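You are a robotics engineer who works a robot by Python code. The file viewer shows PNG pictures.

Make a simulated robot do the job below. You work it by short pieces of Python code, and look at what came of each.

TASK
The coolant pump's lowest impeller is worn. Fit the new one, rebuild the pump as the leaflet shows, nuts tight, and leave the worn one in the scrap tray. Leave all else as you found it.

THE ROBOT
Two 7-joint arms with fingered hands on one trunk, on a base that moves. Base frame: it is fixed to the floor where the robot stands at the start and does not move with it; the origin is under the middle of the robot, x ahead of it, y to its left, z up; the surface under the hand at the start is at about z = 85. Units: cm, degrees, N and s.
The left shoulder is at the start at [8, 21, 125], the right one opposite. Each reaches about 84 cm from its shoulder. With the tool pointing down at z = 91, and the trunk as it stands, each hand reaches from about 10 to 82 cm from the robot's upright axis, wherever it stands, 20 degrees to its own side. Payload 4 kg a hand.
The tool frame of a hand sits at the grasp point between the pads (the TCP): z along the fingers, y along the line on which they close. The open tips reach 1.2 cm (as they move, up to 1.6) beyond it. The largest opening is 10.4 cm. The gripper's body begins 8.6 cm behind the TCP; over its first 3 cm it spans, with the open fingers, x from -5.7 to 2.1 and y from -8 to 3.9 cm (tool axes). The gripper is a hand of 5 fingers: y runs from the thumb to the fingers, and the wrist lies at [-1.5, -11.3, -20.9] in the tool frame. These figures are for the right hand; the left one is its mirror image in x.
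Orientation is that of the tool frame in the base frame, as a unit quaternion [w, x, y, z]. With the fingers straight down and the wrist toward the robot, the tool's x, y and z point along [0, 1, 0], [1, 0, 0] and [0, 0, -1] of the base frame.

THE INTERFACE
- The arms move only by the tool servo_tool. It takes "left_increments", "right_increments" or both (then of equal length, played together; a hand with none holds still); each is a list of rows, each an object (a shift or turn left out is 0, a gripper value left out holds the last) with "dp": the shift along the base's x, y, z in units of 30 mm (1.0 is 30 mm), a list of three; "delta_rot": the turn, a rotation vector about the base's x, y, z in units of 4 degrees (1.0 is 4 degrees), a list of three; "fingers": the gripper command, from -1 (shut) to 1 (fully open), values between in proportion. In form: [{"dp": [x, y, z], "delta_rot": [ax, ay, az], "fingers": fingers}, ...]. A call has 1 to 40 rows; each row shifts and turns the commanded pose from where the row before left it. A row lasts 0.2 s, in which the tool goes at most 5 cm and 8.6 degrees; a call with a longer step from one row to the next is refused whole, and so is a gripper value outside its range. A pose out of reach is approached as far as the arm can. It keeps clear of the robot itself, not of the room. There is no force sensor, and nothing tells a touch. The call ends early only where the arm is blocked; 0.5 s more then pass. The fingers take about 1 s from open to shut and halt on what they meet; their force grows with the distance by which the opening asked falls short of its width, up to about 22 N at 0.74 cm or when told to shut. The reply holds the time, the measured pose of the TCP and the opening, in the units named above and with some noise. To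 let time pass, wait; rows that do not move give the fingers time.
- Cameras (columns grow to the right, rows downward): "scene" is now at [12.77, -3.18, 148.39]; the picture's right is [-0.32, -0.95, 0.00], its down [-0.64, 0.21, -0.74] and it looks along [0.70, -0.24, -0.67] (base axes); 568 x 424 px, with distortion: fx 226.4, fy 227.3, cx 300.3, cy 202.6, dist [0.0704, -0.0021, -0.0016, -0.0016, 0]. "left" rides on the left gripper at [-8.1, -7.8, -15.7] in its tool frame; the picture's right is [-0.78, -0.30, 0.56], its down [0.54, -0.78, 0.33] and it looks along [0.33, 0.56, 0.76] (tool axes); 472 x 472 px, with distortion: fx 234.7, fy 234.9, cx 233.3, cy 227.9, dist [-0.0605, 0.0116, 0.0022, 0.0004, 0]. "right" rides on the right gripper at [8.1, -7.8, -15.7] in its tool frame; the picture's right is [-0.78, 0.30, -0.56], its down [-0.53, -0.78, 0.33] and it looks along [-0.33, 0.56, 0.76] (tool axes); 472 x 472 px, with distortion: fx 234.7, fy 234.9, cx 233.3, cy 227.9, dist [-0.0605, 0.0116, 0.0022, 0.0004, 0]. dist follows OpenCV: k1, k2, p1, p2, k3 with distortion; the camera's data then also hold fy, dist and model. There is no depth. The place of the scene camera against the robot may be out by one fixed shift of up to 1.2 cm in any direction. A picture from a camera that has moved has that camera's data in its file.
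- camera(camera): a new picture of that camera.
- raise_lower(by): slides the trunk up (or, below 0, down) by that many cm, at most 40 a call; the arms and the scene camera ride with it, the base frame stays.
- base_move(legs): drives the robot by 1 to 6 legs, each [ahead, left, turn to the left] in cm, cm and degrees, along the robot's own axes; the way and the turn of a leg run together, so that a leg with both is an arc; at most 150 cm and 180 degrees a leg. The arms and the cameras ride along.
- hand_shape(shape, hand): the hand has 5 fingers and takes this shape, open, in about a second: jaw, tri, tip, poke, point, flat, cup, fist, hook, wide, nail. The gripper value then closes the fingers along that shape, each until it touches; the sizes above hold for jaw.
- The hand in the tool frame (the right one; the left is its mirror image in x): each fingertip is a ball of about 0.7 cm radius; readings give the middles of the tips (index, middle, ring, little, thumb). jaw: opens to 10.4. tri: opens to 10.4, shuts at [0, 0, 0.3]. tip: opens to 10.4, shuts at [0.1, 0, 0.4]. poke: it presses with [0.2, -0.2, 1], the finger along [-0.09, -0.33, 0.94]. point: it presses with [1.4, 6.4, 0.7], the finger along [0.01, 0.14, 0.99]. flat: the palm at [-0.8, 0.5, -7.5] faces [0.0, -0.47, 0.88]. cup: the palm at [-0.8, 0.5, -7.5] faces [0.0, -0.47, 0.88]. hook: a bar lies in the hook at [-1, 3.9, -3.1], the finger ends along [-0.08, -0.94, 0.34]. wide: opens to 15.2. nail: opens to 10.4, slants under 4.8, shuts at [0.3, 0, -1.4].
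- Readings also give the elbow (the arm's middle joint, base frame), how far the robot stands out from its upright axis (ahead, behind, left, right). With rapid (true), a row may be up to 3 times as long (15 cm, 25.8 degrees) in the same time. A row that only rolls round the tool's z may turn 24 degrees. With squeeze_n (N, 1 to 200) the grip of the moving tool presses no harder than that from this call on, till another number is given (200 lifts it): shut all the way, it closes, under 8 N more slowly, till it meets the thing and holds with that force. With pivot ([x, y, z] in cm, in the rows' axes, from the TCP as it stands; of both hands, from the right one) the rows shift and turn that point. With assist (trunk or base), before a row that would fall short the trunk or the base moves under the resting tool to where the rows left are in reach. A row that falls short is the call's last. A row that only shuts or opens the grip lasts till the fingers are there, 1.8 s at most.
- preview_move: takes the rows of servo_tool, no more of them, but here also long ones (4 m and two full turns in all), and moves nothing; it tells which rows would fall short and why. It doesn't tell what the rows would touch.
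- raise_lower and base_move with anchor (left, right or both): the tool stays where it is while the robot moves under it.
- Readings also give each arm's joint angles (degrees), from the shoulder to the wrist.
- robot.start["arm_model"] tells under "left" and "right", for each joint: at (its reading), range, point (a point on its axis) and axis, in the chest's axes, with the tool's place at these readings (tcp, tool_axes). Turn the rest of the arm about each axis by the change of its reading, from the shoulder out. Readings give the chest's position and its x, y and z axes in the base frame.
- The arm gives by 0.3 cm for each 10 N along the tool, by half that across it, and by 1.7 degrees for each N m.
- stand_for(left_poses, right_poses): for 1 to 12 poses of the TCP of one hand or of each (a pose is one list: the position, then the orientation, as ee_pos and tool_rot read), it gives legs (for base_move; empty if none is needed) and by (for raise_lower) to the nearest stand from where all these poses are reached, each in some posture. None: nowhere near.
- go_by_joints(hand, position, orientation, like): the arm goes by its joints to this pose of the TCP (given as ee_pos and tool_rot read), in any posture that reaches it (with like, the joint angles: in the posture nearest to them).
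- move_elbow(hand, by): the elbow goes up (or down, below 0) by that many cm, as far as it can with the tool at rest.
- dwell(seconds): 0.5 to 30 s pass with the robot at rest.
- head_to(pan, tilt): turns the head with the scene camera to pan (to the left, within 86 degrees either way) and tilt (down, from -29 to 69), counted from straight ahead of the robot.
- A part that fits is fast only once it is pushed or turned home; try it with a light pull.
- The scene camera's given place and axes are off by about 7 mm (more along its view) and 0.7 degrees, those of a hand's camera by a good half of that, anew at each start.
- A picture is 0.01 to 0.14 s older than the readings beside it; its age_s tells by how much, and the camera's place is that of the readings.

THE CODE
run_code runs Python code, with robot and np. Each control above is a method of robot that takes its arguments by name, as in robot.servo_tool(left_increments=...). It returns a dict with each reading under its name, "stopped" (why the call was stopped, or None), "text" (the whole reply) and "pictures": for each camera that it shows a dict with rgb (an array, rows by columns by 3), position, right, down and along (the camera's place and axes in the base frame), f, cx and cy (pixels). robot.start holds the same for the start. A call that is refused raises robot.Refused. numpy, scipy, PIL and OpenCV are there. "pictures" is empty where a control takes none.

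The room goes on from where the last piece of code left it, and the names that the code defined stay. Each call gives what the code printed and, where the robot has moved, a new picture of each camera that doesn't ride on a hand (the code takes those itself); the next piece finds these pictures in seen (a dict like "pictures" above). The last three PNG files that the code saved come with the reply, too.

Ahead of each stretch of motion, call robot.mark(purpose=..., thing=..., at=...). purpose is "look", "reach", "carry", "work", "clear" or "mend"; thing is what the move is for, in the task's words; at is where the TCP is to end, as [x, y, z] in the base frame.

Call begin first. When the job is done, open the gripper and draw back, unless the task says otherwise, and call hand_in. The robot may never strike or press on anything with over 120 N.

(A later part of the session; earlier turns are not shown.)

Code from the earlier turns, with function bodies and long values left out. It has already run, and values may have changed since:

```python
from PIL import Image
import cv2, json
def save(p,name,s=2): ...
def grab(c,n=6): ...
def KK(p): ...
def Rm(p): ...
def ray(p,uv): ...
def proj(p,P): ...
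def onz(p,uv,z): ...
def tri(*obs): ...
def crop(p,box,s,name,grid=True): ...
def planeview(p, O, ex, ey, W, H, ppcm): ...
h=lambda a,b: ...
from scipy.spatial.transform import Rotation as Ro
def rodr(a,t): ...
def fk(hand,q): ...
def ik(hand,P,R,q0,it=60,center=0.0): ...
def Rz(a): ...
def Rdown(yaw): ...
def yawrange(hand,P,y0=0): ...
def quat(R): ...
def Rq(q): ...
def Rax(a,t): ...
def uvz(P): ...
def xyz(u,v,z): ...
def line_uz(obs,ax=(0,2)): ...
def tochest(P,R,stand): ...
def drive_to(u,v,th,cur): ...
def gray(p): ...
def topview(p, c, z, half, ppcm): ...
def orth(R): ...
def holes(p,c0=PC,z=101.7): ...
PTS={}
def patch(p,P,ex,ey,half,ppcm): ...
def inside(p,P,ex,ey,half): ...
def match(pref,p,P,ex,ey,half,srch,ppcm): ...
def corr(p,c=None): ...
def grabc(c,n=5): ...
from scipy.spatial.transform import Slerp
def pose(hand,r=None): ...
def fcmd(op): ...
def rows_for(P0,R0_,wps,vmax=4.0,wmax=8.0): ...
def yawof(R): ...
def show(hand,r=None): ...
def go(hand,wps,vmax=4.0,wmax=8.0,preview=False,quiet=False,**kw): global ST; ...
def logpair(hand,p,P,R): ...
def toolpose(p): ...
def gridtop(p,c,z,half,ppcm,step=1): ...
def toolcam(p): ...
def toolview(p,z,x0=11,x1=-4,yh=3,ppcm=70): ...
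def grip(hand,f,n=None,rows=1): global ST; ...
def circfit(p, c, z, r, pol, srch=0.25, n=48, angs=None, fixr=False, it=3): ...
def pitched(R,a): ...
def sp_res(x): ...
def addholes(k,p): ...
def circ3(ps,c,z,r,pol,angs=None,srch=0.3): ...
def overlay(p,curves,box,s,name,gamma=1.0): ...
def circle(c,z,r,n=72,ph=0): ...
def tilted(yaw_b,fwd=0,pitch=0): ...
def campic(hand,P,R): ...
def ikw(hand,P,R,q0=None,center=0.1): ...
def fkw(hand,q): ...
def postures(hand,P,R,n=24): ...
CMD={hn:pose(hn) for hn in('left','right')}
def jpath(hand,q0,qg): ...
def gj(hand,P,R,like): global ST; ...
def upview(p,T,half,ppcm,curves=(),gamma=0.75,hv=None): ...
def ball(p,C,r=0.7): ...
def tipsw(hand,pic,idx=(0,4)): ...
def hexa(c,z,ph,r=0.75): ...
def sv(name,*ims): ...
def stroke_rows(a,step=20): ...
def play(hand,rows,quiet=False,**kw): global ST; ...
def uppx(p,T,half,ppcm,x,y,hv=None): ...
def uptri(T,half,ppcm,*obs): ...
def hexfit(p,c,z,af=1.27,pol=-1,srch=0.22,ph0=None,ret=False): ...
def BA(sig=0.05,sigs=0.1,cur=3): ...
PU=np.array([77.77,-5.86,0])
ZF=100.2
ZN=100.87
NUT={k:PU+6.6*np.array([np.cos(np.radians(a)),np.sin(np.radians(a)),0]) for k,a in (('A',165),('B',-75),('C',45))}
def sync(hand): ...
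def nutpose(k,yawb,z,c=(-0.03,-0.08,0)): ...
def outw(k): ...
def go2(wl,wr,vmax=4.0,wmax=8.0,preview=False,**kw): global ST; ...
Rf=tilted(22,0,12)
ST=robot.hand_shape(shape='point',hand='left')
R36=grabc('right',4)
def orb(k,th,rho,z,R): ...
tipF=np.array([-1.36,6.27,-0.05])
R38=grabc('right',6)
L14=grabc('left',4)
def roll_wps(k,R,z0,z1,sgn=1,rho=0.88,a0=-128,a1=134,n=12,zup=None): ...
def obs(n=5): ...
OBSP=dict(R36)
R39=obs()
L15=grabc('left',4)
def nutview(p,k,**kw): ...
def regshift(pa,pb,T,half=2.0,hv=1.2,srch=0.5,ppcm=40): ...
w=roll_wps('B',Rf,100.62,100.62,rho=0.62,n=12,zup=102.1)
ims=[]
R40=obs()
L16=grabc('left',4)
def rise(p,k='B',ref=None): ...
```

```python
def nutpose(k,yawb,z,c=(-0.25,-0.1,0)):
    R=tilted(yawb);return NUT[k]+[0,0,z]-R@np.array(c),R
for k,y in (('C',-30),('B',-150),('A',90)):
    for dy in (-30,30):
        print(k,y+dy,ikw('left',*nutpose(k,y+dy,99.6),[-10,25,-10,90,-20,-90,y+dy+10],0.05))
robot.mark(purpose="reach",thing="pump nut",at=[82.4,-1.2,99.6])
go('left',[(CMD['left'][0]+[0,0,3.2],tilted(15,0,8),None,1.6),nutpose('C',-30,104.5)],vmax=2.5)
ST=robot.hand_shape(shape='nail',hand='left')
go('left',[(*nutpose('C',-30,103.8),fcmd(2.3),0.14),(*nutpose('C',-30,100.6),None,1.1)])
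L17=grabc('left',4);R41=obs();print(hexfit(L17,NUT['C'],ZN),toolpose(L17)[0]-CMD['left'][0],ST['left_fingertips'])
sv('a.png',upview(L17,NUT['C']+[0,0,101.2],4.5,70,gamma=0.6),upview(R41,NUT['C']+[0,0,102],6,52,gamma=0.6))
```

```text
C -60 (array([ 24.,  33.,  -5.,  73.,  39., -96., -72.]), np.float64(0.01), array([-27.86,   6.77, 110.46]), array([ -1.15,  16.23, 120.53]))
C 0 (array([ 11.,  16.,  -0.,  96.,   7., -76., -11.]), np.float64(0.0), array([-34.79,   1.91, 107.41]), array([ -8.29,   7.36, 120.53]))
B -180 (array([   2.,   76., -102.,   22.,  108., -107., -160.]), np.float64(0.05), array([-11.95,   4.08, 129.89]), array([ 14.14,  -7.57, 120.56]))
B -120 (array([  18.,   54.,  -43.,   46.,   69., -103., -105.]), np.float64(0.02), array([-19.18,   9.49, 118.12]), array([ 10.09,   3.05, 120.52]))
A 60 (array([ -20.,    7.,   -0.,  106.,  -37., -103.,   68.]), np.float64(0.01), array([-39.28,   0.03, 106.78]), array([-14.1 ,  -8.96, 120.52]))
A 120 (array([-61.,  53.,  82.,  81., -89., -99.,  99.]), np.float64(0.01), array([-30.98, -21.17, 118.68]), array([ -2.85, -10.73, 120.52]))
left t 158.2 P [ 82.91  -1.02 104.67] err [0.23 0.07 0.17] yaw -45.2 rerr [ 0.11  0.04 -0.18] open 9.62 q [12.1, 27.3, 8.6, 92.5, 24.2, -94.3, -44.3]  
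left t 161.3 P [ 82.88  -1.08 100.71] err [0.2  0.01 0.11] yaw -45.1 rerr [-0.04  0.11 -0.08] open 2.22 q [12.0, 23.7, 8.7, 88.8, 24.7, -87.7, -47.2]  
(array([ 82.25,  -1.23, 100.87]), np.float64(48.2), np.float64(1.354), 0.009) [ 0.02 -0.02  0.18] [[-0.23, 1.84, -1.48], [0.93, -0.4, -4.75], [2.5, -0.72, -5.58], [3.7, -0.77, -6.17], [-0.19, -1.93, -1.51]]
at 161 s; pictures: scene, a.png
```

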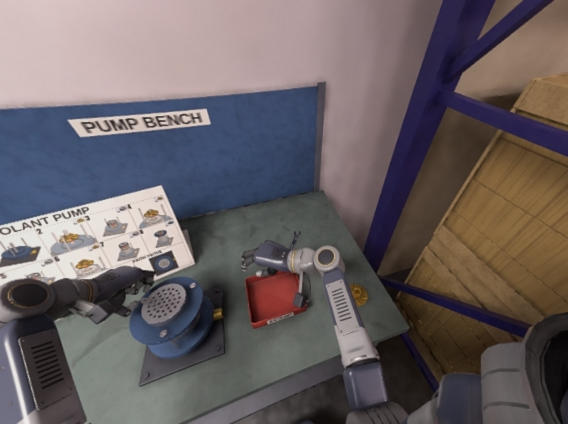

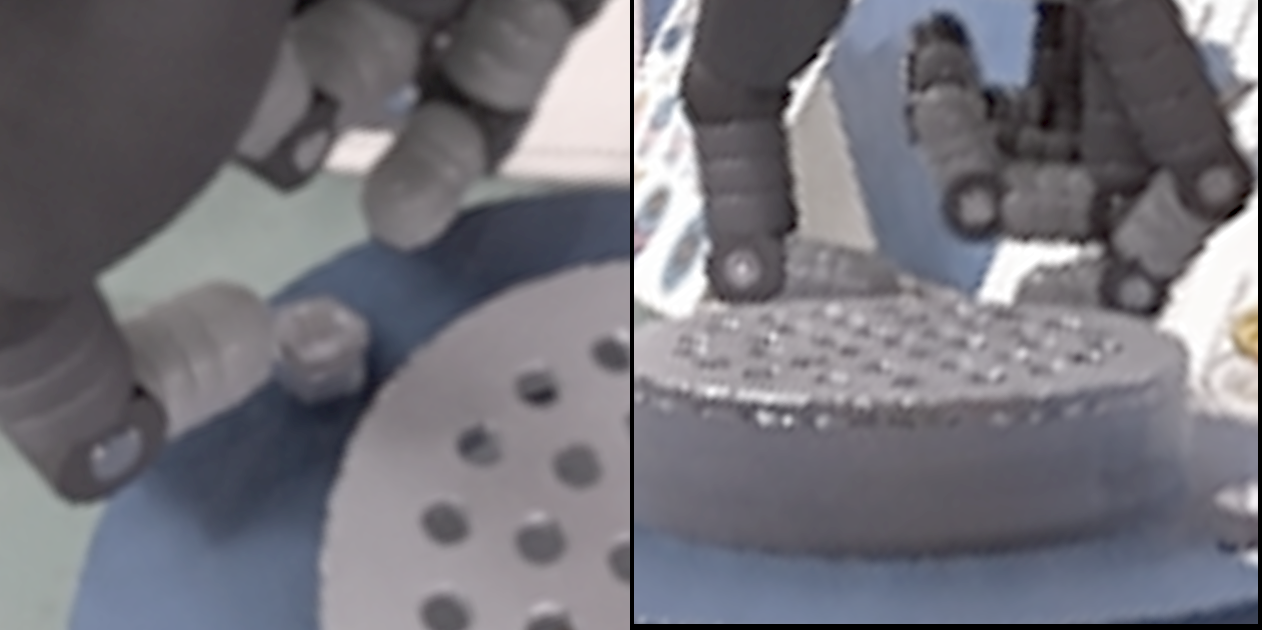

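```python
NC={k:NUT[k].copy() for k in NUT}
def nutcmd(k,p,z=None):
    # where the nut is in the frame of my commands, from a picture of the working hand
    r_=hexfit(p,NUT[k],ZN if z is None else z);P,R=toolpose(p);x=r_[0]-(P-CMD['left'][0]);x[2]=0;return x,r_[1:]
NC['C']=nutcmd('C',L17)[0];print(NC['C'])
def nutpose(k,yawb,z,c=(-0.25,-0.08,0)):
    R=tilted(yawb);return NC[k]+[0,0,z]-R@np.array(c),R
robot.mark(purpose="work",thing="pump nut",at=[82.3,-1.2,99.6])
go('left',[(*nutpose('C',-30,99.45),fcmd(1.9),0.4)])
print(sync('left')[2],ST['left_fingertips'])
Ls_=[grabc('left',3)]
play('left',[{'fingers':-1}],squeeze_n=200);print(ST['left_fingertips'][0],ST['left_fingertips'][4],sync('left')[2])
Ls_.append(grabc('left',3))
go('left',[nutpose('C',-30+a,99.45) for a in (6,12,18,25)]);print(ST['left_fingertips'][0],ST['left_fingertips'][4],sync('left')[2])
Ls_.append(grabc('left',3))
play('left',[{'fingers':fcmd(2.0)}])
Ls_.append(grabc('left',3))
def gam(a,g=0.6): return np.clip(255*(a/255.)**g,0,255).astype(np.uint8)
sv('a.png',*[gam(topview(p,NUT['C'],ZN,2,85)) for p in Ls_])
print([hexfit(p,NUT['C'],ZN) for p in Ls_])
```

```text
[82.23 -1.21  0.  ]
left t 162.4 P [82.78 -0.93 99.62] err [0.31 0.16 0.17] yaw -45.1 rerr [-0.04  0.11 -0.08] open 1.85 q [12.0, 22.4, 8.8, 88.3, 25.0, -86.1, -48.0]  
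[0.   0.03 0.21] [[-0.29, 1.7, -1.44], [0.93, -0.4, -4.75], [2.53, -0.69, -5.57], [3.57, -0.79, -6.26], [-0.21, -1.73, -1.54]]
left t 163.7 P [82.79 -0.96 99.67] err [0.32 0.13 0.22] yaw -45.1 rerr [-0.04  0.11 -0.08] open 0.83 q [12.0, 22.5, 8.8, 88.2, 25.0, -86.1, -48.0]  
[-0.42, 1.07, -1.3] [-0.35, -1.12, -1.54] [0.09 0.02 0.26]
left t 164.9 P [82.62 -0.79 99.74] err [0.23 0.21 0.29] yaw -20.0 rerr [-0.25 -0.04 -0.04] open 0.8 q [5.8, 16.5, 8.7, 96.0, 10.3, -77.3, -19.7]  
[-0.42, 1.07, -1.3] [-0.35, -1.12, -1.54] [0.03 0.09 0.29]
left t 166.5 P [82.48 -0.95 99.64] err [0.09 0.05 0.19] yaw -20.1 rerr [-0.16  0.03 -0.11] open 1.92 q [5.8, 16.3, 8.7, 96.0, 10.3, -77.3, -19.8]  
[(array([ 82.27,  -1.25, 100.87]), np.float64(48.5), np.float64(1.342), 0.011), (array([ 82.56,  -1.61, 100.87]), np.float64(22.5), np.float64(1.249), 0.038), (array([ 82.01,  -1.43, 100.87]), np.float64(9.2), np.float64(1.132), 0.013), (array([ 81.98,  -1.24, 100.87]), np.float64(18.0), np.float64(1.329), 0.013)]
at 166 s; pictures: scene, a.png
```

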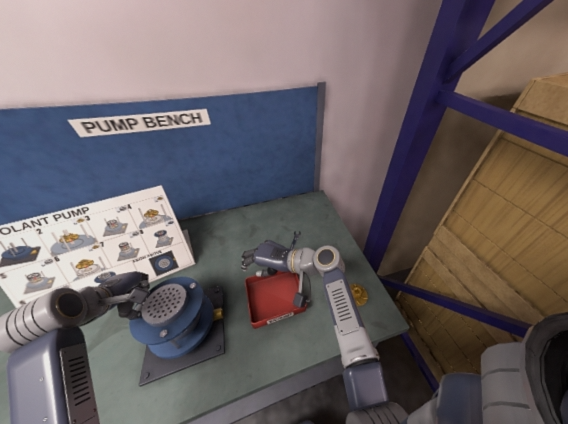

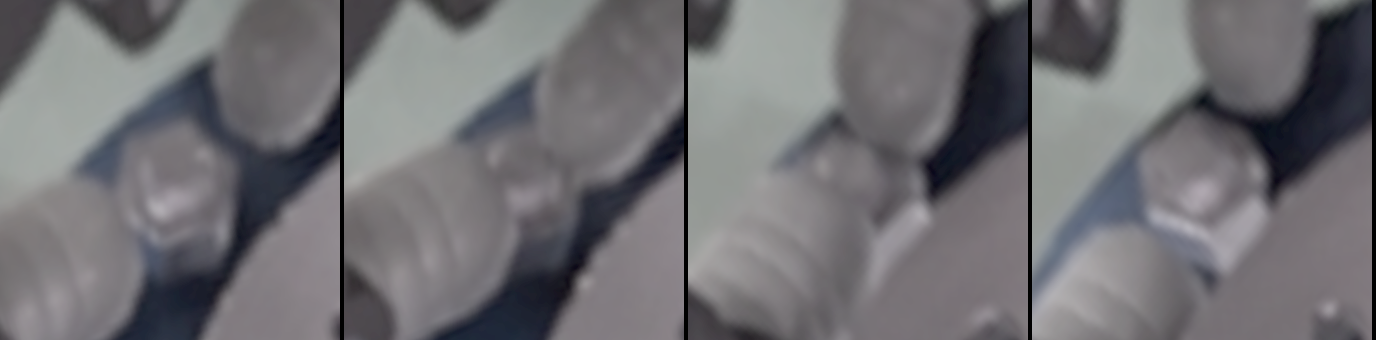

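```python
OPN=fcmd(1.95)
Z0=[{'dp':[0,0,0]}]
def cyc(sgn,dz=0.0,a=60,sq=-1):
    # from the end of a stroke (open): swing back, pinch, turn, open
    return stroke_rows(-sgn*a,20)+([{'dp':[0,0,dz/3]}] if dz else Z0)+[{'fingers':sq}]+stroke_rows(sgn*a,15)+Z0+[{'fingers':OPN}]
def relrise(p0,p1,k,z0):
    # nut top's apparent shift against the cover between two pictures from about the same pose
    r0=hexfit(p0,NUT[k],z0);m=match(p0,p1,PU+outw(k)*2.2+[0,0,102.53],np.array([1.,0,0]),np.array([0,1.,0]),1.6,0.5,30)
    sh=m[0]-(PU+outw(k)*2.2+[0,0,102.53]);best=None
    v=(r0[0]-p1['position']);v=v[:2]/-v[2]
    r1=hexfit(p1,r0[0]+sh,z0);d=r1[0][:2]-sh[:2]-r0[0][:2]
    return round(float(d@v/(v@v)),3),np.round(d,2),r0[1],r1[1],round(float(m[1]),2)
LC0=Ls_[-1]
t0=ST['time_s']
for i in range(6):
    play('left',cyc(1),quiet=True)
    p=grabc('left',2);print(i,ST['time_s'],toolpose(p)[0]-CMD['left'][0],relrise(LC0,p,'C',ZN));Ls_.append(p)
sv('a.png',*[gam(topview(p,NUT['C'],ZN,1.5,65)) for p in Ls_[3:]])
```

```text
0 171.2 [0.19 0.14 0.17] (0.414, array([0.33, 0.01]), np.float64(18.0), np.float64(6.6), 0.98)
1 175.8 [-0.    0.14  0.17] (0.418, array([0.33, 0.02]), np.float64(18.0), np.float64(9.2), 0.98)
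2 180.2 [0.09 0.04 0.23] (0.123, array([ 0.17, -0.15]), np.float64(18.0), np.float64(34.3), 0.98)
3 184.9 [0.14 0.24 0.06] (0.085, array([ 0.08, -0.03]), np.float64(18.0), np.float64(10.9), 0.97)
4 189.7 [0.03 0.14 0.15] (0.141, array([ 0.14, -0.05]), np.float64(18.0), np.float64(23.5), 0.98)
5 194.6 [0.04 0.18 0.11] (0.401, array([ 0.37, -0.1 ]), np.float64(18.0), np.float64(43.6), 0.97)
at 195 s; pictures: scene, a.png
```

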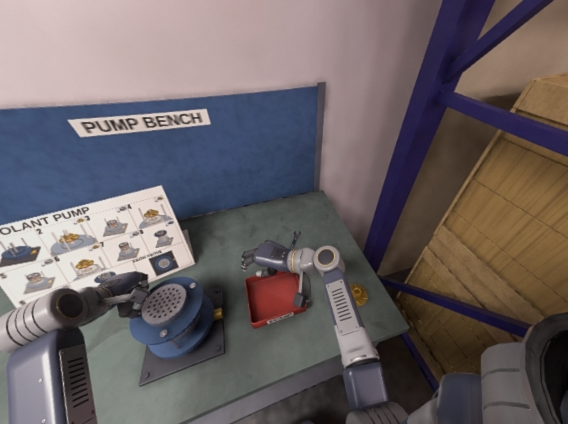

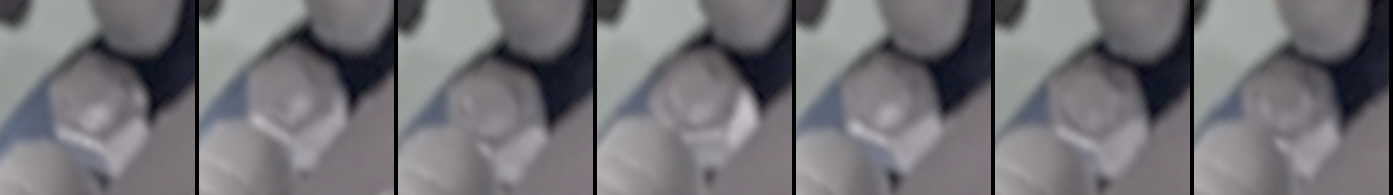

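```python
L18=grabc('left',8)
def aligned(p0,p1,k):
    c=PU+outw(k)*2.2+[0,0,102.53];m=match(p0,p1,c,np.array([1.,0,0]),np.array([0,1.,0]),1.6,0.5,30);q=dict(p1);q['position']=p1['position']-(m[0]-c);return q
sv('a.png',*[upview(p,NUT['C']+[0,0,100.7],1.5,150,[hexa(NUT['C']+[-.15,0,0],ZN,12),circle(PU,ZF,8)],gamma=0.6) for p in (LC0,aligned(LC0,Ls_[7],'C'),aligned(LC0,L18,'C'))])
sv('b.png',*[upview(p,NUT['C']+[0,0,100.7],1.5,150,gamma=0.8) for p in (LC0,aligned(LC0,Ls_[7],'C'),aligned(LC0,L18,'C'))])
```

```text
at 195 s; pictures: a.png, b.png
```

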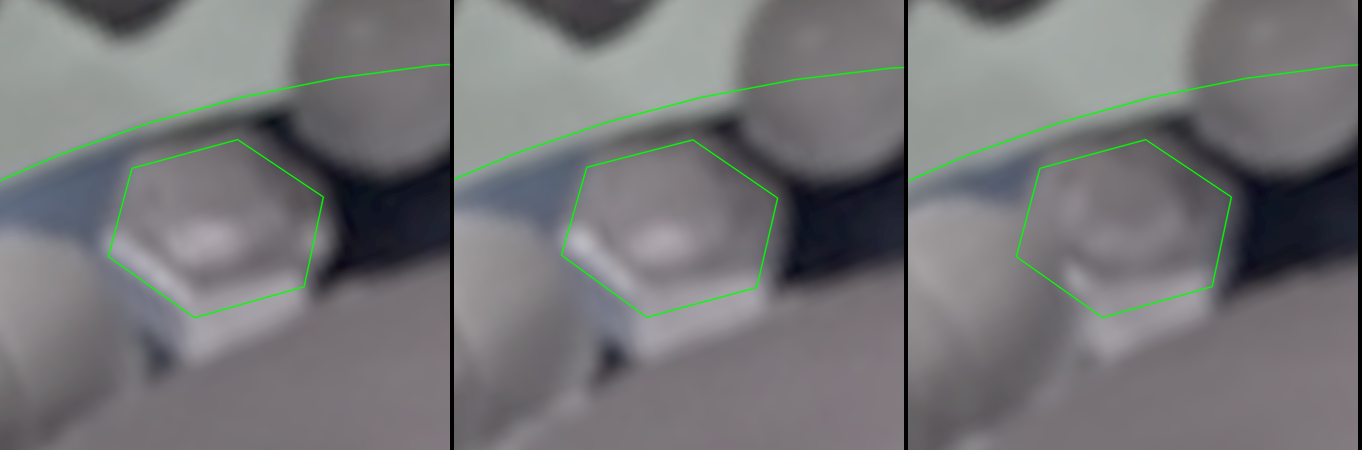

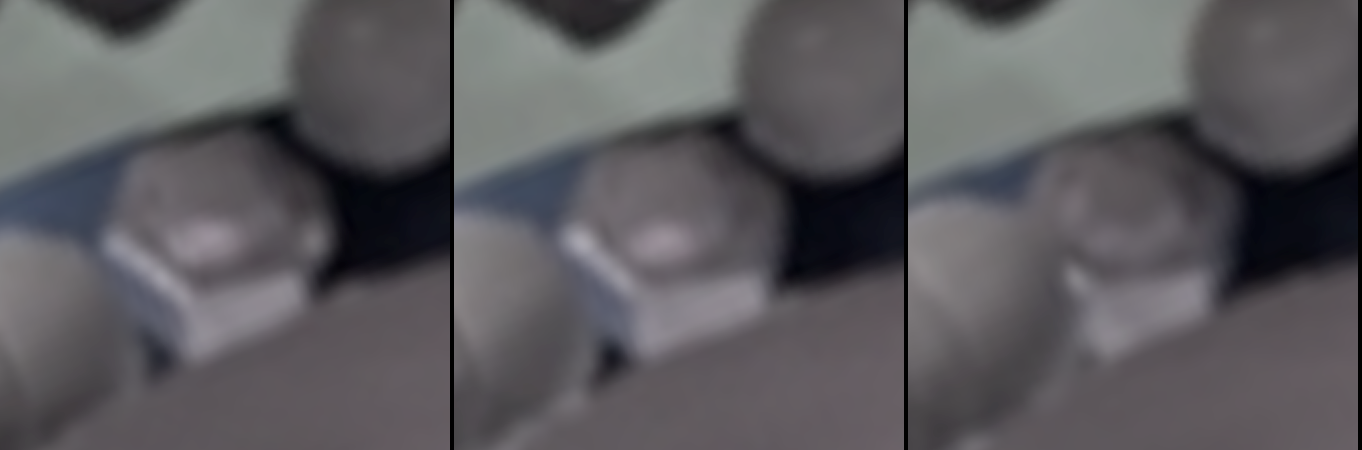

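```python
PITCH=0.125
def cyc(sgn,dz=None,a=60,sq=-1,op=None):
    dz=sgn*PITCH/6 if dz is None else dz;op=OPN if op is None else op
    e=dz/3/4 if abs(dz)>1e-6 else 1e-4
    return stroke_rows(-sgn*a,20)+[{'dp':[0,0,e],'fingers':sq}]*2+stroke_rows(sgn*a,20)+[{'dp':[0,0,e]},{'dp':[0,0,e],'fingers':op},{'dp':[0,0,1e-3]}]
def lookC(ref,k='C',zc=101.0):
    p=grabc('left',5);return p,upview(aligned(ref,p,k),NUT[k]+[0,0,zc],1.4,120,[hexa(NUT[k]+[-.15,0,0],ZN,12)],gamma=0.7)
play('left',[{'dp':[-0.1/3,0,0.08/3]}]+cyc(1),quiet=True)
print(ST['time_s'],ST['left_opening'],toolpose(grabc('left',1))[0]-CMD['left'][0])
ims=[upview(LC0,NUT['C']+[0,0,101],1.4,120,[hexa(NUT['C']+[-.15,0,0],ZN,12)],gamma=0.7),lookC(LC0)[1]]
play('left',cyc(1)*2,quiet=True);print(ST['time_s']);ims.append(lookC(LC0)[1])
play('left',cyc(1)*3,quiet=True);print(ST['time_s']);ims.append(lookC(LC0)[1])
NS={'C':12}
sv('a.png',*ims);show('left')
```

```text
199.3 2.02 [0.11 0.24 0.14]
209.0
222.7
left t 222.7 P [82.49 -0.78 99.88] err [0.2  0.22 0.21] yaw -20.0 rerr [-0.09 -0.07  0.05] open 1.88 q [6.8, 16.3, 7.3, 96.4, 10.2, -77.5, -19.3]
at 223 s; pictures: scene, a.png
```

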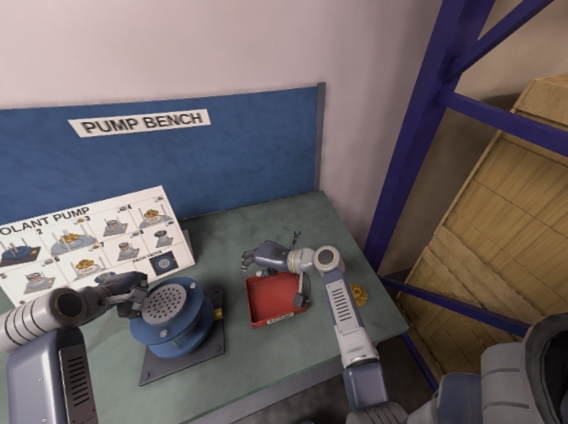

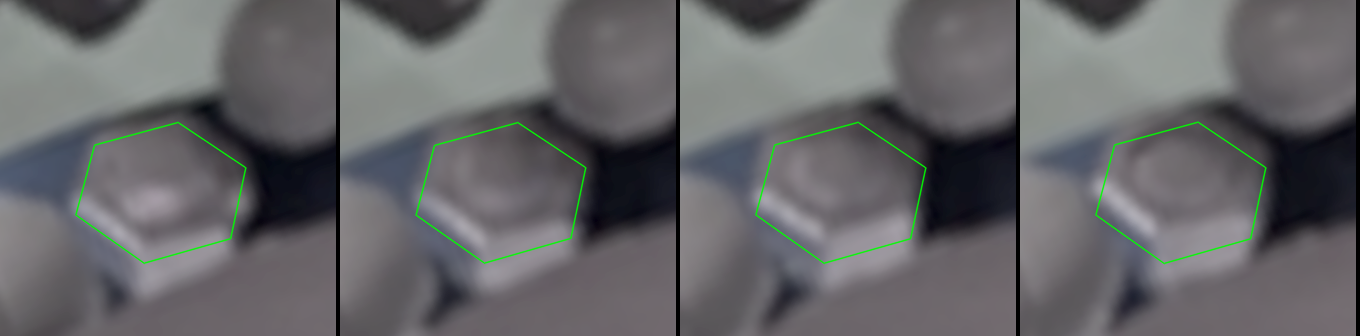

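```python
def cyc(sgn,dz=None,sq=-1,op=None):
    dz=sgn*PITCH/6 if dz is None else dz;op=OPN if op is None else op
    rr=lambda a,**k:dict({'delta_rot':[0,0,sgn*a/4]},**k)
    return [rr(-20),rr(-20),rr(-20),rr(-2,fingers=sq),rr(1,dp=[0,0,dz/3]),rr(20),rr(20),rr(20),rr(2),rr(0.5,fingers=op),rr(-1.5)]
ims=[ims[-1]]
for j in range(3):
    play('left',cyc(1)*3,quiet=True);NS['C']+=3;print(ST['time_s'],ST['left_opening']);ims.append(lookC(LC0)[1])
sv('a.png',*ims);show('left')
```

```text
229.7 1.86
236.8 1.98
243.8 1.99
left t 243.8 P [ 82.54  -0.99 100.01] err [0.25 0.01 0.15] yaw -20.0 rerr [-0.16  0.03  0.05] open 1.99 q [7.1, 16.5, 7.0, 96.6, 10.2, -78.0, -19.1]
at 244 s; pictures: scene, a.png
```

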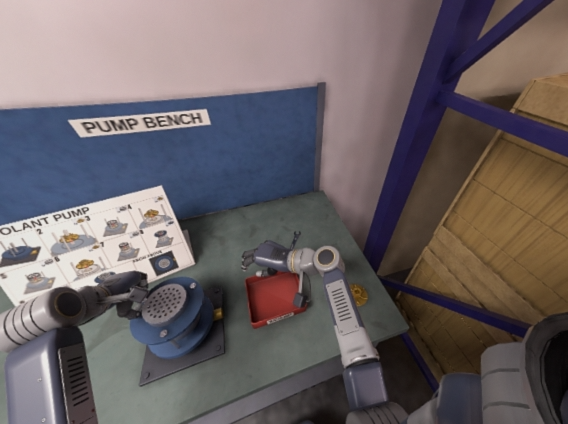

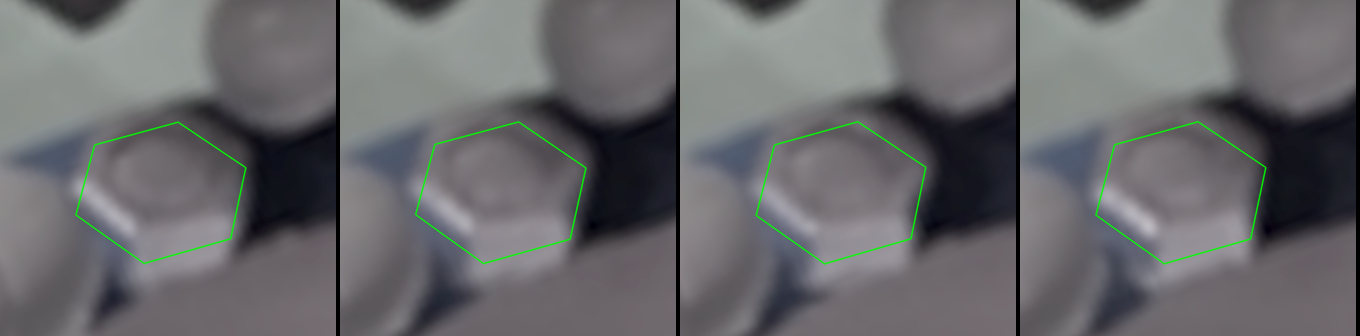

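```python
play('left',stroke_rows(-60,20)+[{'fingers':-1}]+stroke_rows(60,20)+Z0,quiet=True);NS['C']+=1
ims=[lookC(LC0)[1]];print(ST['left_fingertips'][0],ST['left_fingertips'][4],toolpose(grabc('left',1))[0]-CMD['left'][0])
play('left',[{'dp':[0,0,0.15/3]}]*2)
ims.append(lookC(LC0)[1]);print(ST['left_fingertips'][0],ST['left_fingertips'][4],toolpose(grabc('left',1))[0]-CMD['left'][0])
sv('a.png',*ims)
```

```text
[-0.35, 1.33, -1.33] [-0.31, -1.06, -1.56] [0.   0.06 0.36]
left t 249.4 P [ 82.52  -0.92 100.37] err [0.23 0.08 0.21] yaw -20.2 rerr [ 0.   0.  -0.2] open 0.0 q [7.5, 16.6, 6.4, 97.2, 10.4, -78.6, -19.0]  
[-0.41, 0.48, -1.49] [-0.28, -0.52, -1.63] [-0.05  0.12  0.32]
at 249 s; pictures: scene, a.png
```

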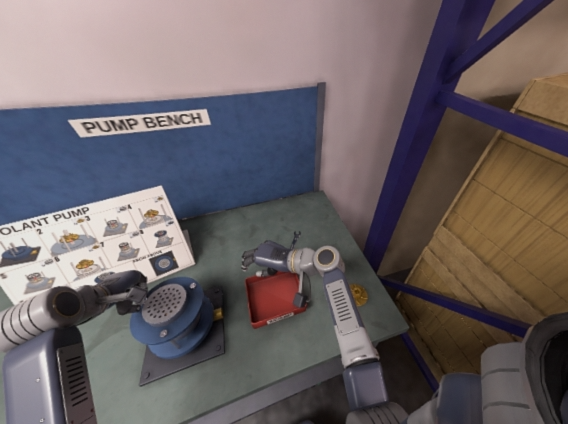

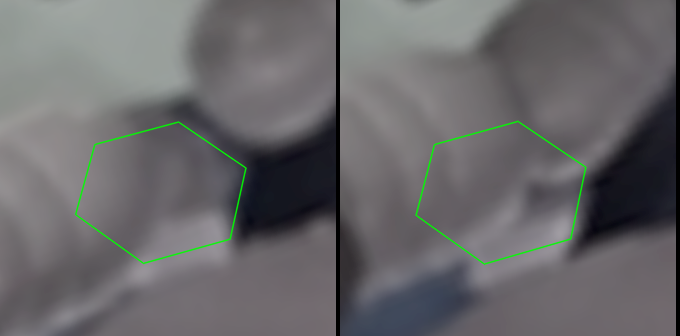

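```python
play('left',[{'dp':[0,0,0.1/3]},{'fingers':OPN}],quiet=True)
dz=99.5-CMD['left'][0][2]
play('left',[{'dp':[0,0,dz/6]}]*2)
ims=[lookC(LC0)[1]]
def cycs(sgn,dz=0,sq=-1,op=None):
    return stroke_rows(-sgn*60,20)+([{'dp':[0,0,dz/3]}] if dz else [])+[{'fingers':sq}]+stroke_rows(sgn*60,20)+[{'fingers':OPN if op is None else op}]
for j in range(2):
    play('left',cycs(1)*3,quiet=True);NS['C']+=3;print(ST['time_s'],ST['left_opening']);ims.append(lookC(LC0)[1])
sv('a.png',*ims);show('left')
```

```text
left t 252.0 P [82.4  -0.85 99.76] err [0.11 0.15 0.26] yaw -20.2 rerr [ 0.   0.  -0.2] open 1.86 q [7.5, 16.1, 6.4, 96.3, 10.4, -77.2, -19.2]  
264.3 1.89
275.9 1.87
left t 275.9 P [82.6  -0.83 99.81] err [0.31 0.17 0.31] yaw -20.2 rerr [ 0.04 -0.25 -0.2 ] open 1.87 q [8.0, 16.2, 6.0, 96.4, 10.7, -77.3, -19.4]
at 276 s; pictures: scene, a.png
```

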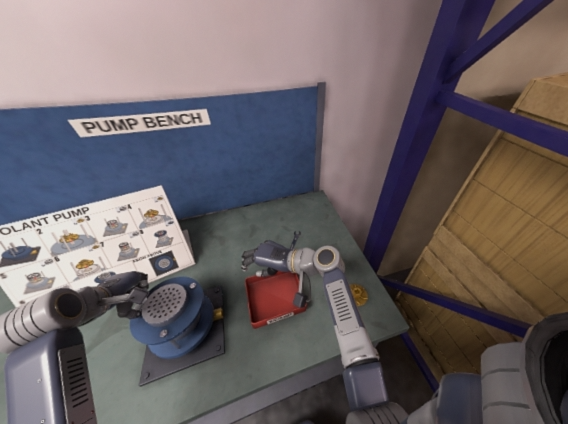

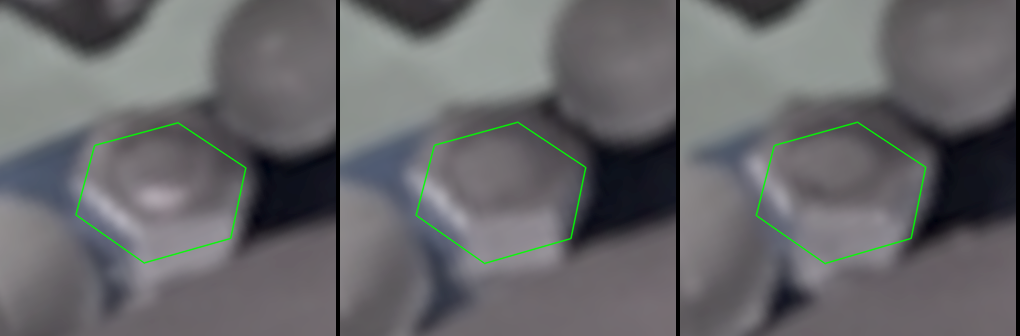

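```python
NS['C']=19
ims=[ims[-1]]
for j in range(3):
    play('left',cycs(1)*3,quiet=True);NS['C']+=3;print(ST['time_s'],ST['left_opening']);ims.append(lookC(LC0)[1])
sv('a.png',*ims);show('left')
S=obs();sv('b.png',upview(S,NUT['C']+[0,0,102],5,60,gamma=0.6))
```

```text
285.8 1.95
295.9 1.83
306.1 1.78
left t 306.1 P [82.43 -0.93 99.84] err [0.14 0.07 0.34] yaw -20.1 rerr [ 0.13 -0.19 -0.11] open 1.78 q [7.6, 16.2, 6.2, 96.4, 10.4, -77.3, -19.1]
at 306 s; pictures: scene, a.png, b.png
```

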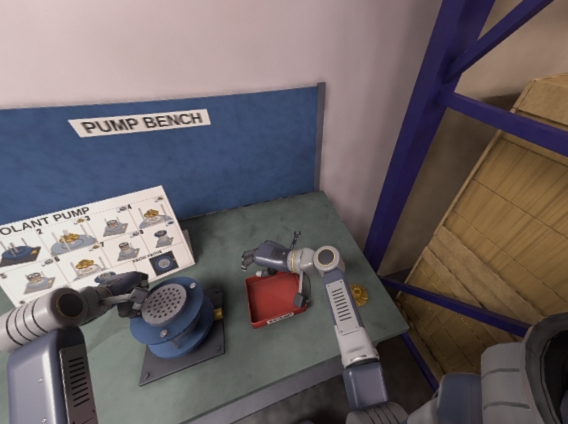

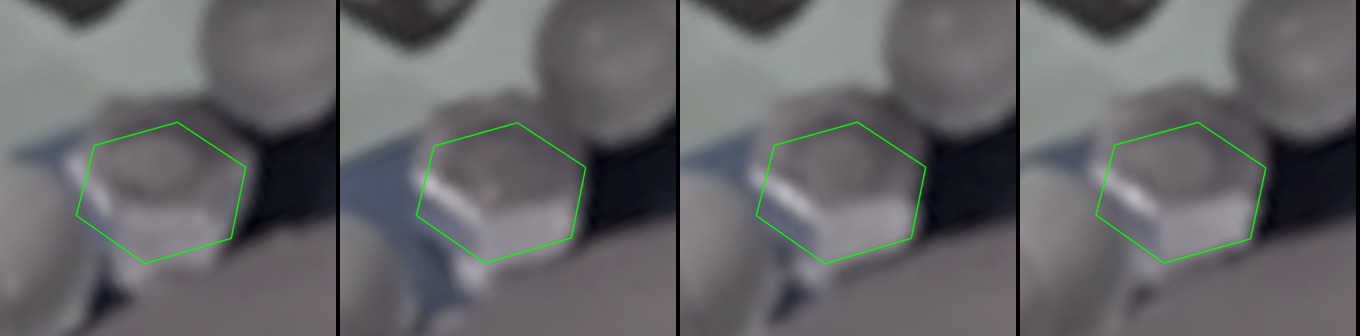

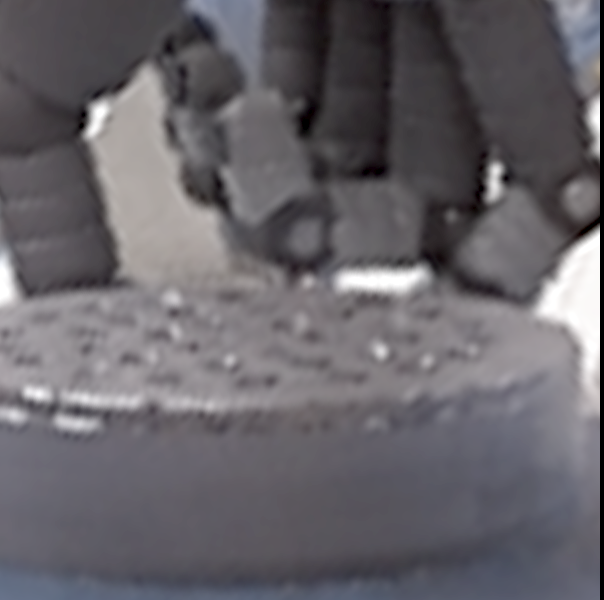

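```python
def truemove(p0,p1,k):
    c=PU+outw(k)*2.2+[0,0,102.53];q=dict(p1)
    for kk in('position','right','down','along'):q[kk]=p0[kk]
    m=match(p0,q,c,np.array([1.,0,0]),np.array([0,1.,0]),1.6,0.7,30)
    return np.round(m[0]-c,3)
def pulltest(k,d=0.3):
    p0=grabc('left',3);f0=ST['left_fingertips']
    play('left',[{'dp':[0,0,d/6]}]*2,quiet=True)
    p1=grabc('left',3);print('pull: z',toolpose(p1)[0][2]-toolpose(p0)[0][2],'scene shift',truemove(p0,p1,k),f0[0],f0[4],ST['left_fingertips'][0],ST['left_fingertips'][4])
    ims=[]
    for p in (p0,p1):
        a=Image.fromarray(p['rgb']).crop((195,235,265,305)).resize((490,490),Image.BICUBIC);ims.append(gam(np.array(a)))
    return ims
def closedstroke(sgn,dz=0): return stroke_rows(-sgn*60,20)+([{'dp':[0,0,dz/3]}] if dz else [])+[{'fingers':-1}]+stroke_rows(sgn*60,20)
play('left',cycs(1,0.021)*3+closedstroke(1,0.021),quiet=True);NS['C']+=4
sv('a.png',*pulltest('C'))
```

```text
pull: z 0.24272372680111687 scene shift [-0.23 -0.07  0.  ] [-0.31, 1.32, -1.43] [-0.05, -1.04, -1.7] [-0.5, 1.17, -1.41] [-0.33, -1.03, -1.6]
at 320 s; pictures: scene, a.png
```

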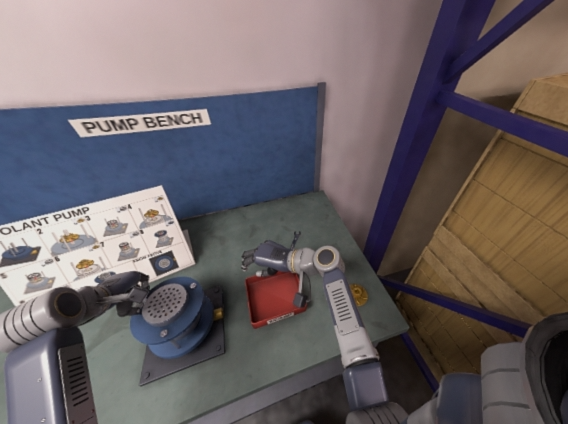

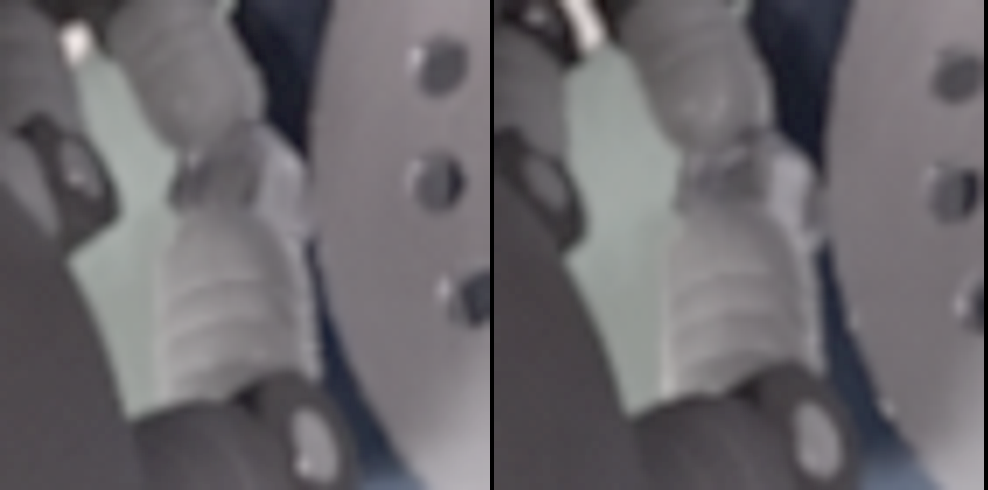

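```python
play('left',[{'dp':[0,0,-0.1]},{'fingers':OPN}],quiet=True)
ims=[lookC(LC0,zc=101.3)[1]]
play('left',cycs(1,0.021)*2,quiet=True);ims.append(lookC(LC0,zc=101.3)[1])
play('left',closedstroke(1,0.021),quiet=True);NS['C']+=3
sv('a.png',*pulltest('C'));sv('b.png',*ims);print(NS)
```

```text
pull: z 0.5272540688510077 scene shift [-0.36 -0.01  0.  ] [-0.87, 1.1, -1.36] [-0.11, -0.9, -1.59] [-0.74, 1.2, -1.45] [-0.37, -0.85, -1.59]
{'C': 35}
at 333 s; pictures: scene, a.png, b.png
```

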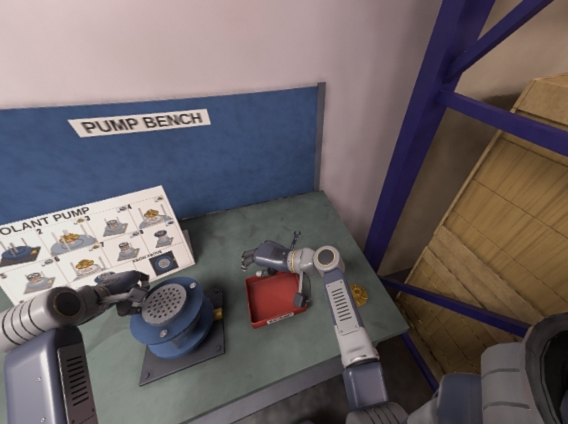

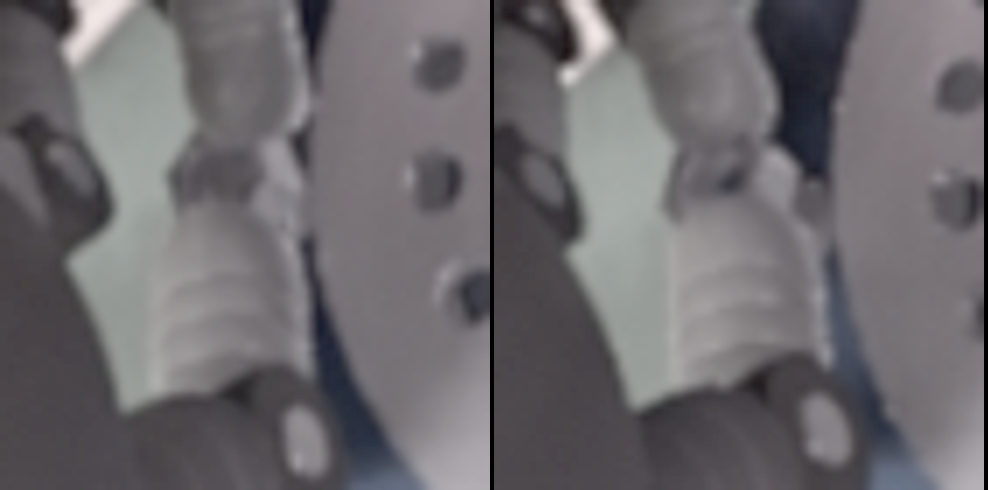

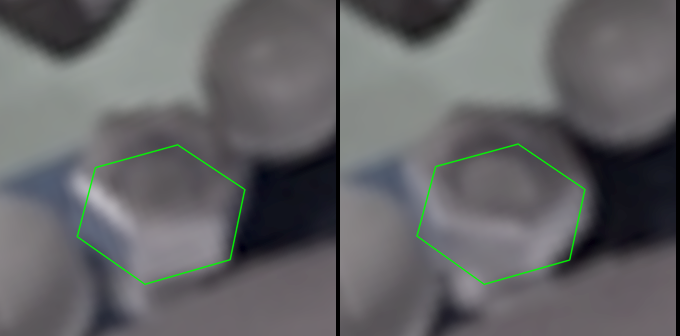

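```python
PARK={'C':xyz(-13.5,23,0),'A':xyz(-13.5,14,0),'B':xyz(-13.5,18.5,0)}
robot.mark(purpose="carry",thing="pump nut",at=[float(PARK['C'][0]),float(PARK['C'][1]),84.5])
play('left',[{'dp':[0,0,0.1]}]*4,squeeze_n=9)
p=grabc('left',3)
def handcrop(p,box=(195,235,265,305),s=7): return gam(np.array(Image.fromarray(p['rgb']).crop(box).resize(((box[2]-box[0])*s,(box[3]-box[1])*s),Image.BICUBIC)))
sv('a.png',handcrop(p),upview(obs(),NUT['C']+[0,0,103],4,60,gamma=0.6));print(ST['left_fingertips'])
```

```text
left t 334.2 P [ 82.43  -0.91 101.41] err [0.14 0.09 0.26] yaw -20.2 rerr [ 0.   0.  -0.2] open 0.96 q [6.6, 17.8, 7.5, 98.1, 9.9, -80.7, -18.8]  
[[-0.27, 1.33, -1.41], [0.89, -0.16, -5.83], [2.56, -0.44, -6.6], [3.67, -0.52, -7.12], [-0.39, -1.0, -1.59]]
at 334 s; pictures: scene, a.png
```

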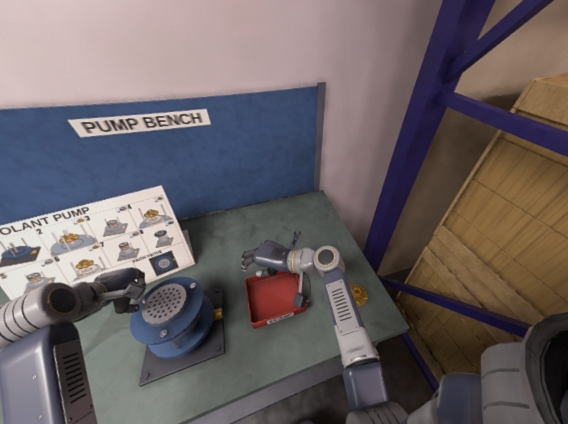

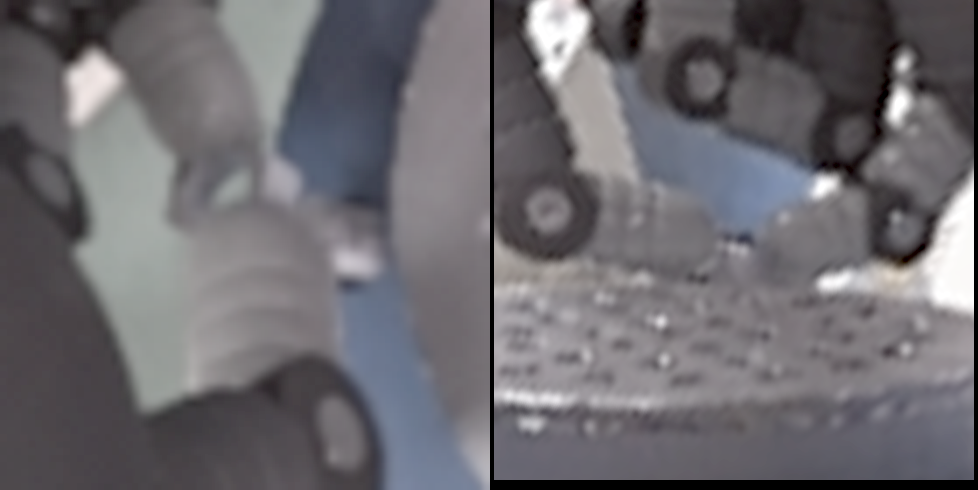

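```python
def curve(pts,Rs,n):
    # smooth path through control points (Bezier), orientation by slerp
    from math import comb
    pts=np.array(pts,float);m=len(pts)-1;sl=Slerp([0,1],Ro.from_matrix(np.array(Rs)));out=[]
    for t in np.arange(1,n+1)/n:
        s=t*t*(3-2*t)*0.6+0.4*t
        out.append((sum(comb(m,i)*s**i*(1-s)**(m-i)*pts[i] for i in range(m+1)),sl(s).as_matrix()))
    return out
def fly(hand,ctrl,R,n=None,f=None,**kw):
    P0,R0_=CMD[hand];pts=[P0]+[np.array(c,float) for c in ctrl]
    L=sum(np.linalg.norm(pts[i+1]-pts[i]) for i in range(len(pts)-1));ang=np.degrees(Ro.from_matrix(R@R0_.T).magnitude())
    n=n or int(max(3,np.ceil(L/3.0),np.ceil(ang/6.0)))
    w=curve(pts,[R0_,R],n)
    if f is not None:w=[(a,b,f) for a,b in w]
    return w
Pp=PARK['C']+[0,0,86.2]
w=fly('left',[xyz(3,14,105),xyz(-10,23,102),Pp],tilted(0))
go('left',w+[(Pp-[0,0,1.8],tilted(0),None,0.6)])
p=grabc('left',3);print(toolpose(p)[0]-CMD['left'][0]);ims=[handcrop(p)]
robot.mark(purpose="clear",thing="pump nut",at=[float(Pp[0]),float(Pp[1]),88])
play('left',[{'fingers':fcmd(2.3)}],quiet=True)
p=grabc('left',4);ims.append(handcrop(p));print(hexfit(p,PARK['C']+[0,0,0],85.72))
sv('a.png',*ims)
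```

```text
left t 338.1 P [71.02 19.94 84.47] err [-0.02  0.08  0.07] yaw -15.0 rerr [-0.05  0.25  0.05] open 0.97 q [31.7, 1.7, 24.7, 82.2, 32.9, -65.6, -66.3]  
[-0.15  0.23  0.14]
(array([71.07, 19.94, 85.72]), np.float64(14.9), np.float64(1.351), 0.01)
at 340 s; pictures: scene, a.png
```

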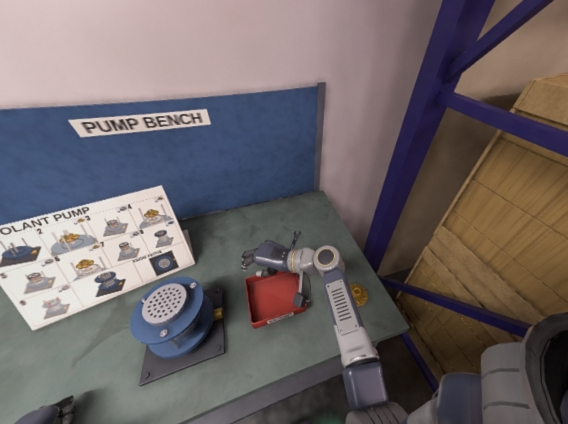

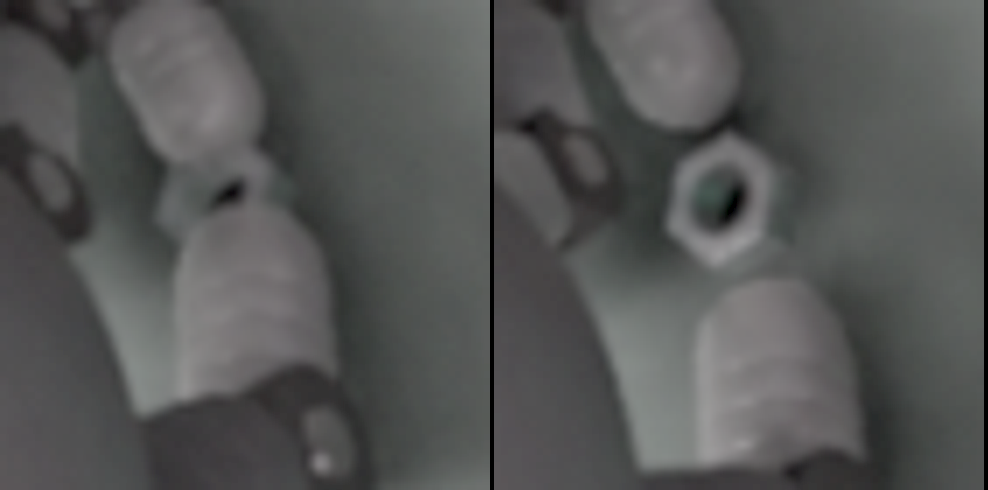

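```python
PARKED={'C':(np.array([71.07,19.94,0]),CMD['left'][0].copy(),0)}
robot.mark(purpose="reach",thing="pump nut",at=[71.4,-4.15,99.6])
PA,RA=nutpose('A',90,101.0)
w=[(CMD['left'][0]+[0,0,1.5],tilted(0))]
CM=CMD['left'];CMD['left']=(w[0][0],w[0][1])
w+=fly('left',[xyz(-14,22,102),xyz(-9,6,111),PA+[0,0,3]],RA)+[(PA,RA,None,1.0)];CMD['left']=CM
go('left',w+[nutpose('A',115,99.5),nutpose('A',55,99.5)],preview=True)
for a,b in w[::3]:print(uvz(a))
```

```text
31 every row is in reach
left fingertips at the last pose, as now bent (base frame): [[73.1, -2.8, 101.0], [70.6, -3.4, 104.4], [69.4, -2.3, 105.4], [68.5, -1.5, 106.0], [70.2, -5.2, 101.1]]
[-13.5  23.   85.9]
[-13.4   21.73  92.32]
[-12.23  16.96 100.44]
[-10.08   9.53 105.64]
[ -8.14   3.08 106.04]
[ -7.2   -0.02 104.  ]
at 340 s; pictures: scene
```

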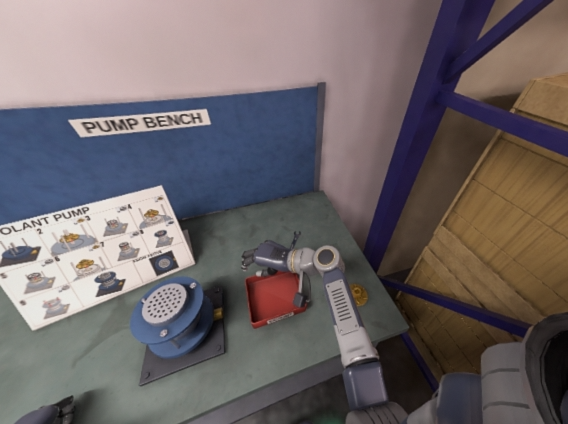

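```python
go('left',w);print(uvz(ST['left_elbow']),uvz(ST['right_elbow']))
L19=grabc('left',4);R42=obs()
x,info=nutcmd('A',L19);print(x,info,x-NUT['A'],toolpose(L19)[0]-CMD['left'][0])
sv('a.png',upview(L19,NUT['A']+[0,0,101.2],4,70,[hexa(x+toolpose(L19)[0]-CMD['left'][0],ZN,info[0])],gamma=0.6),upview(R42,NUT['A']+[0,0,102],4,70,gamma=0.6))
```

```text
left t 344.0 P [ 71.24  -4.03 101.21] err [ 0.07 -0.02  0.21] yaw 74.9 rerr [ 0.24  0.08 -0.06] open 2.24 q [-57.0, 25.0, 46.8, 95.7, -59.4, -110.3, 79.5]  
[-35.72  -9.81 109.2 ] [-37.32 -36.64 107.27]
[71.58 -4.41  0.  ] (np.float64(39.9), np.float64(1.144), 0.018) [ 0.19 -0.25  0.  ] [0.02 0.12 0.25]
at 344 s; pictures: scene, a.png
```

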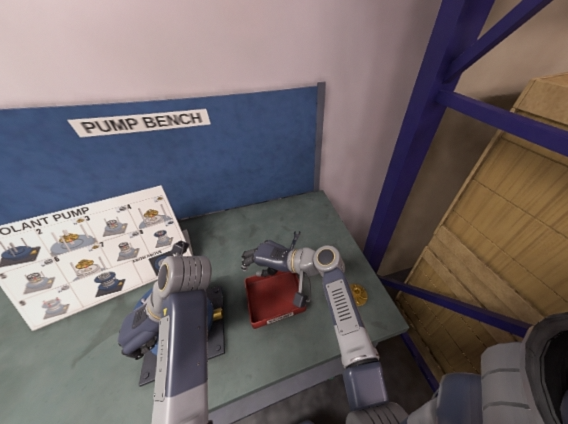

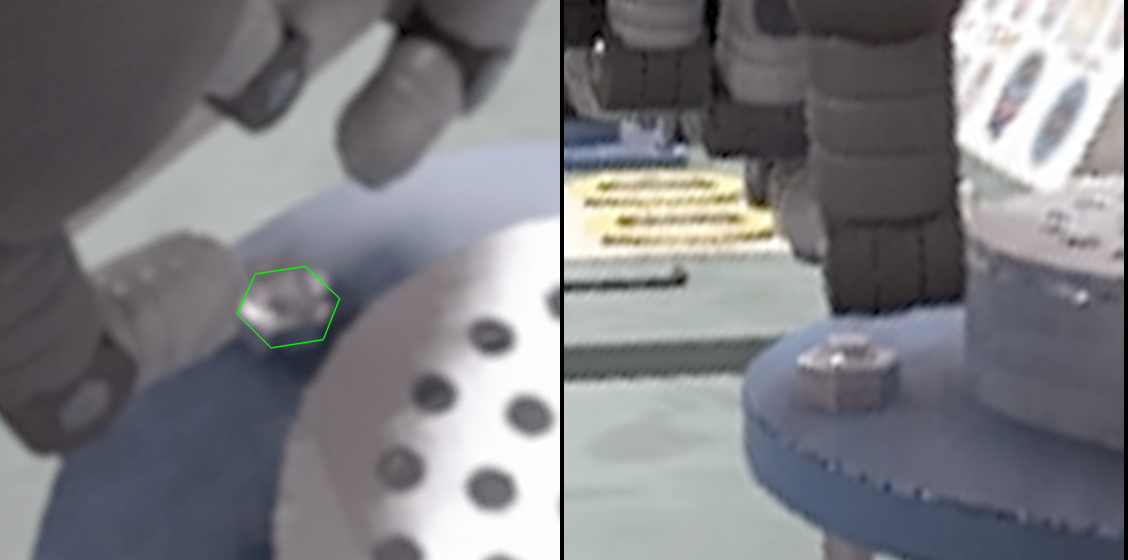

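```python
HREF=np.array([PTS[i] for i in PTS if i[0]=='h']);HC=HREF.mean(0);print(HC)
def holeshift(p,dz=0):
    H=holes(p,HC,HC[2]+dz);sh=np.zeros(3);ref=HREF+[0,0,dz]
    for it in range(3):
        D=np.linalg.norm((H-sh)[:,None]-ref[None],axis=2); j=D.argmin(1); ok=D.min(1)<0.5
        sh=np.median(H[ok]-ref[j[ok]],0)
    return sh,int(ok.sum())
for nm,p in dict(L17=L17,LC0=LC0,L18=L18,L19=L19).items():print(nm,holeshift(p))
print(hexfit(L19,NUT['A'],ZN,ph0=45),toolpose(L19)[0])
sh=holeshift(L19)[0]
sv('a.png',gam(topview(L19,NUT['A'],ZN,1.6,140)),upview(L19,NUT['A']+[0,0,100.8],1.6,140,[hexa(NUT['A']+sh,ZN,45)],gamma=0.6))
```

```text
[ 77.76  -5.84 102.53]
L17 (array([-0.16, -0.03, -0.  ]), 37)
LC0 (array([-0.14, -0.  , -0.  ]), 36)
L18 (array([-0.17,  0.04, -0.  ]), 36)
L19 (array([-0.11,  0.06, -0.  ]), 37)
(array([ 71.53,  -4.19, 100.87]), np.float64(45.8), np.float64(1.246), 0.027) [ 71.2   -3.89 101.25]
at 344 s; pictures: a.png
```

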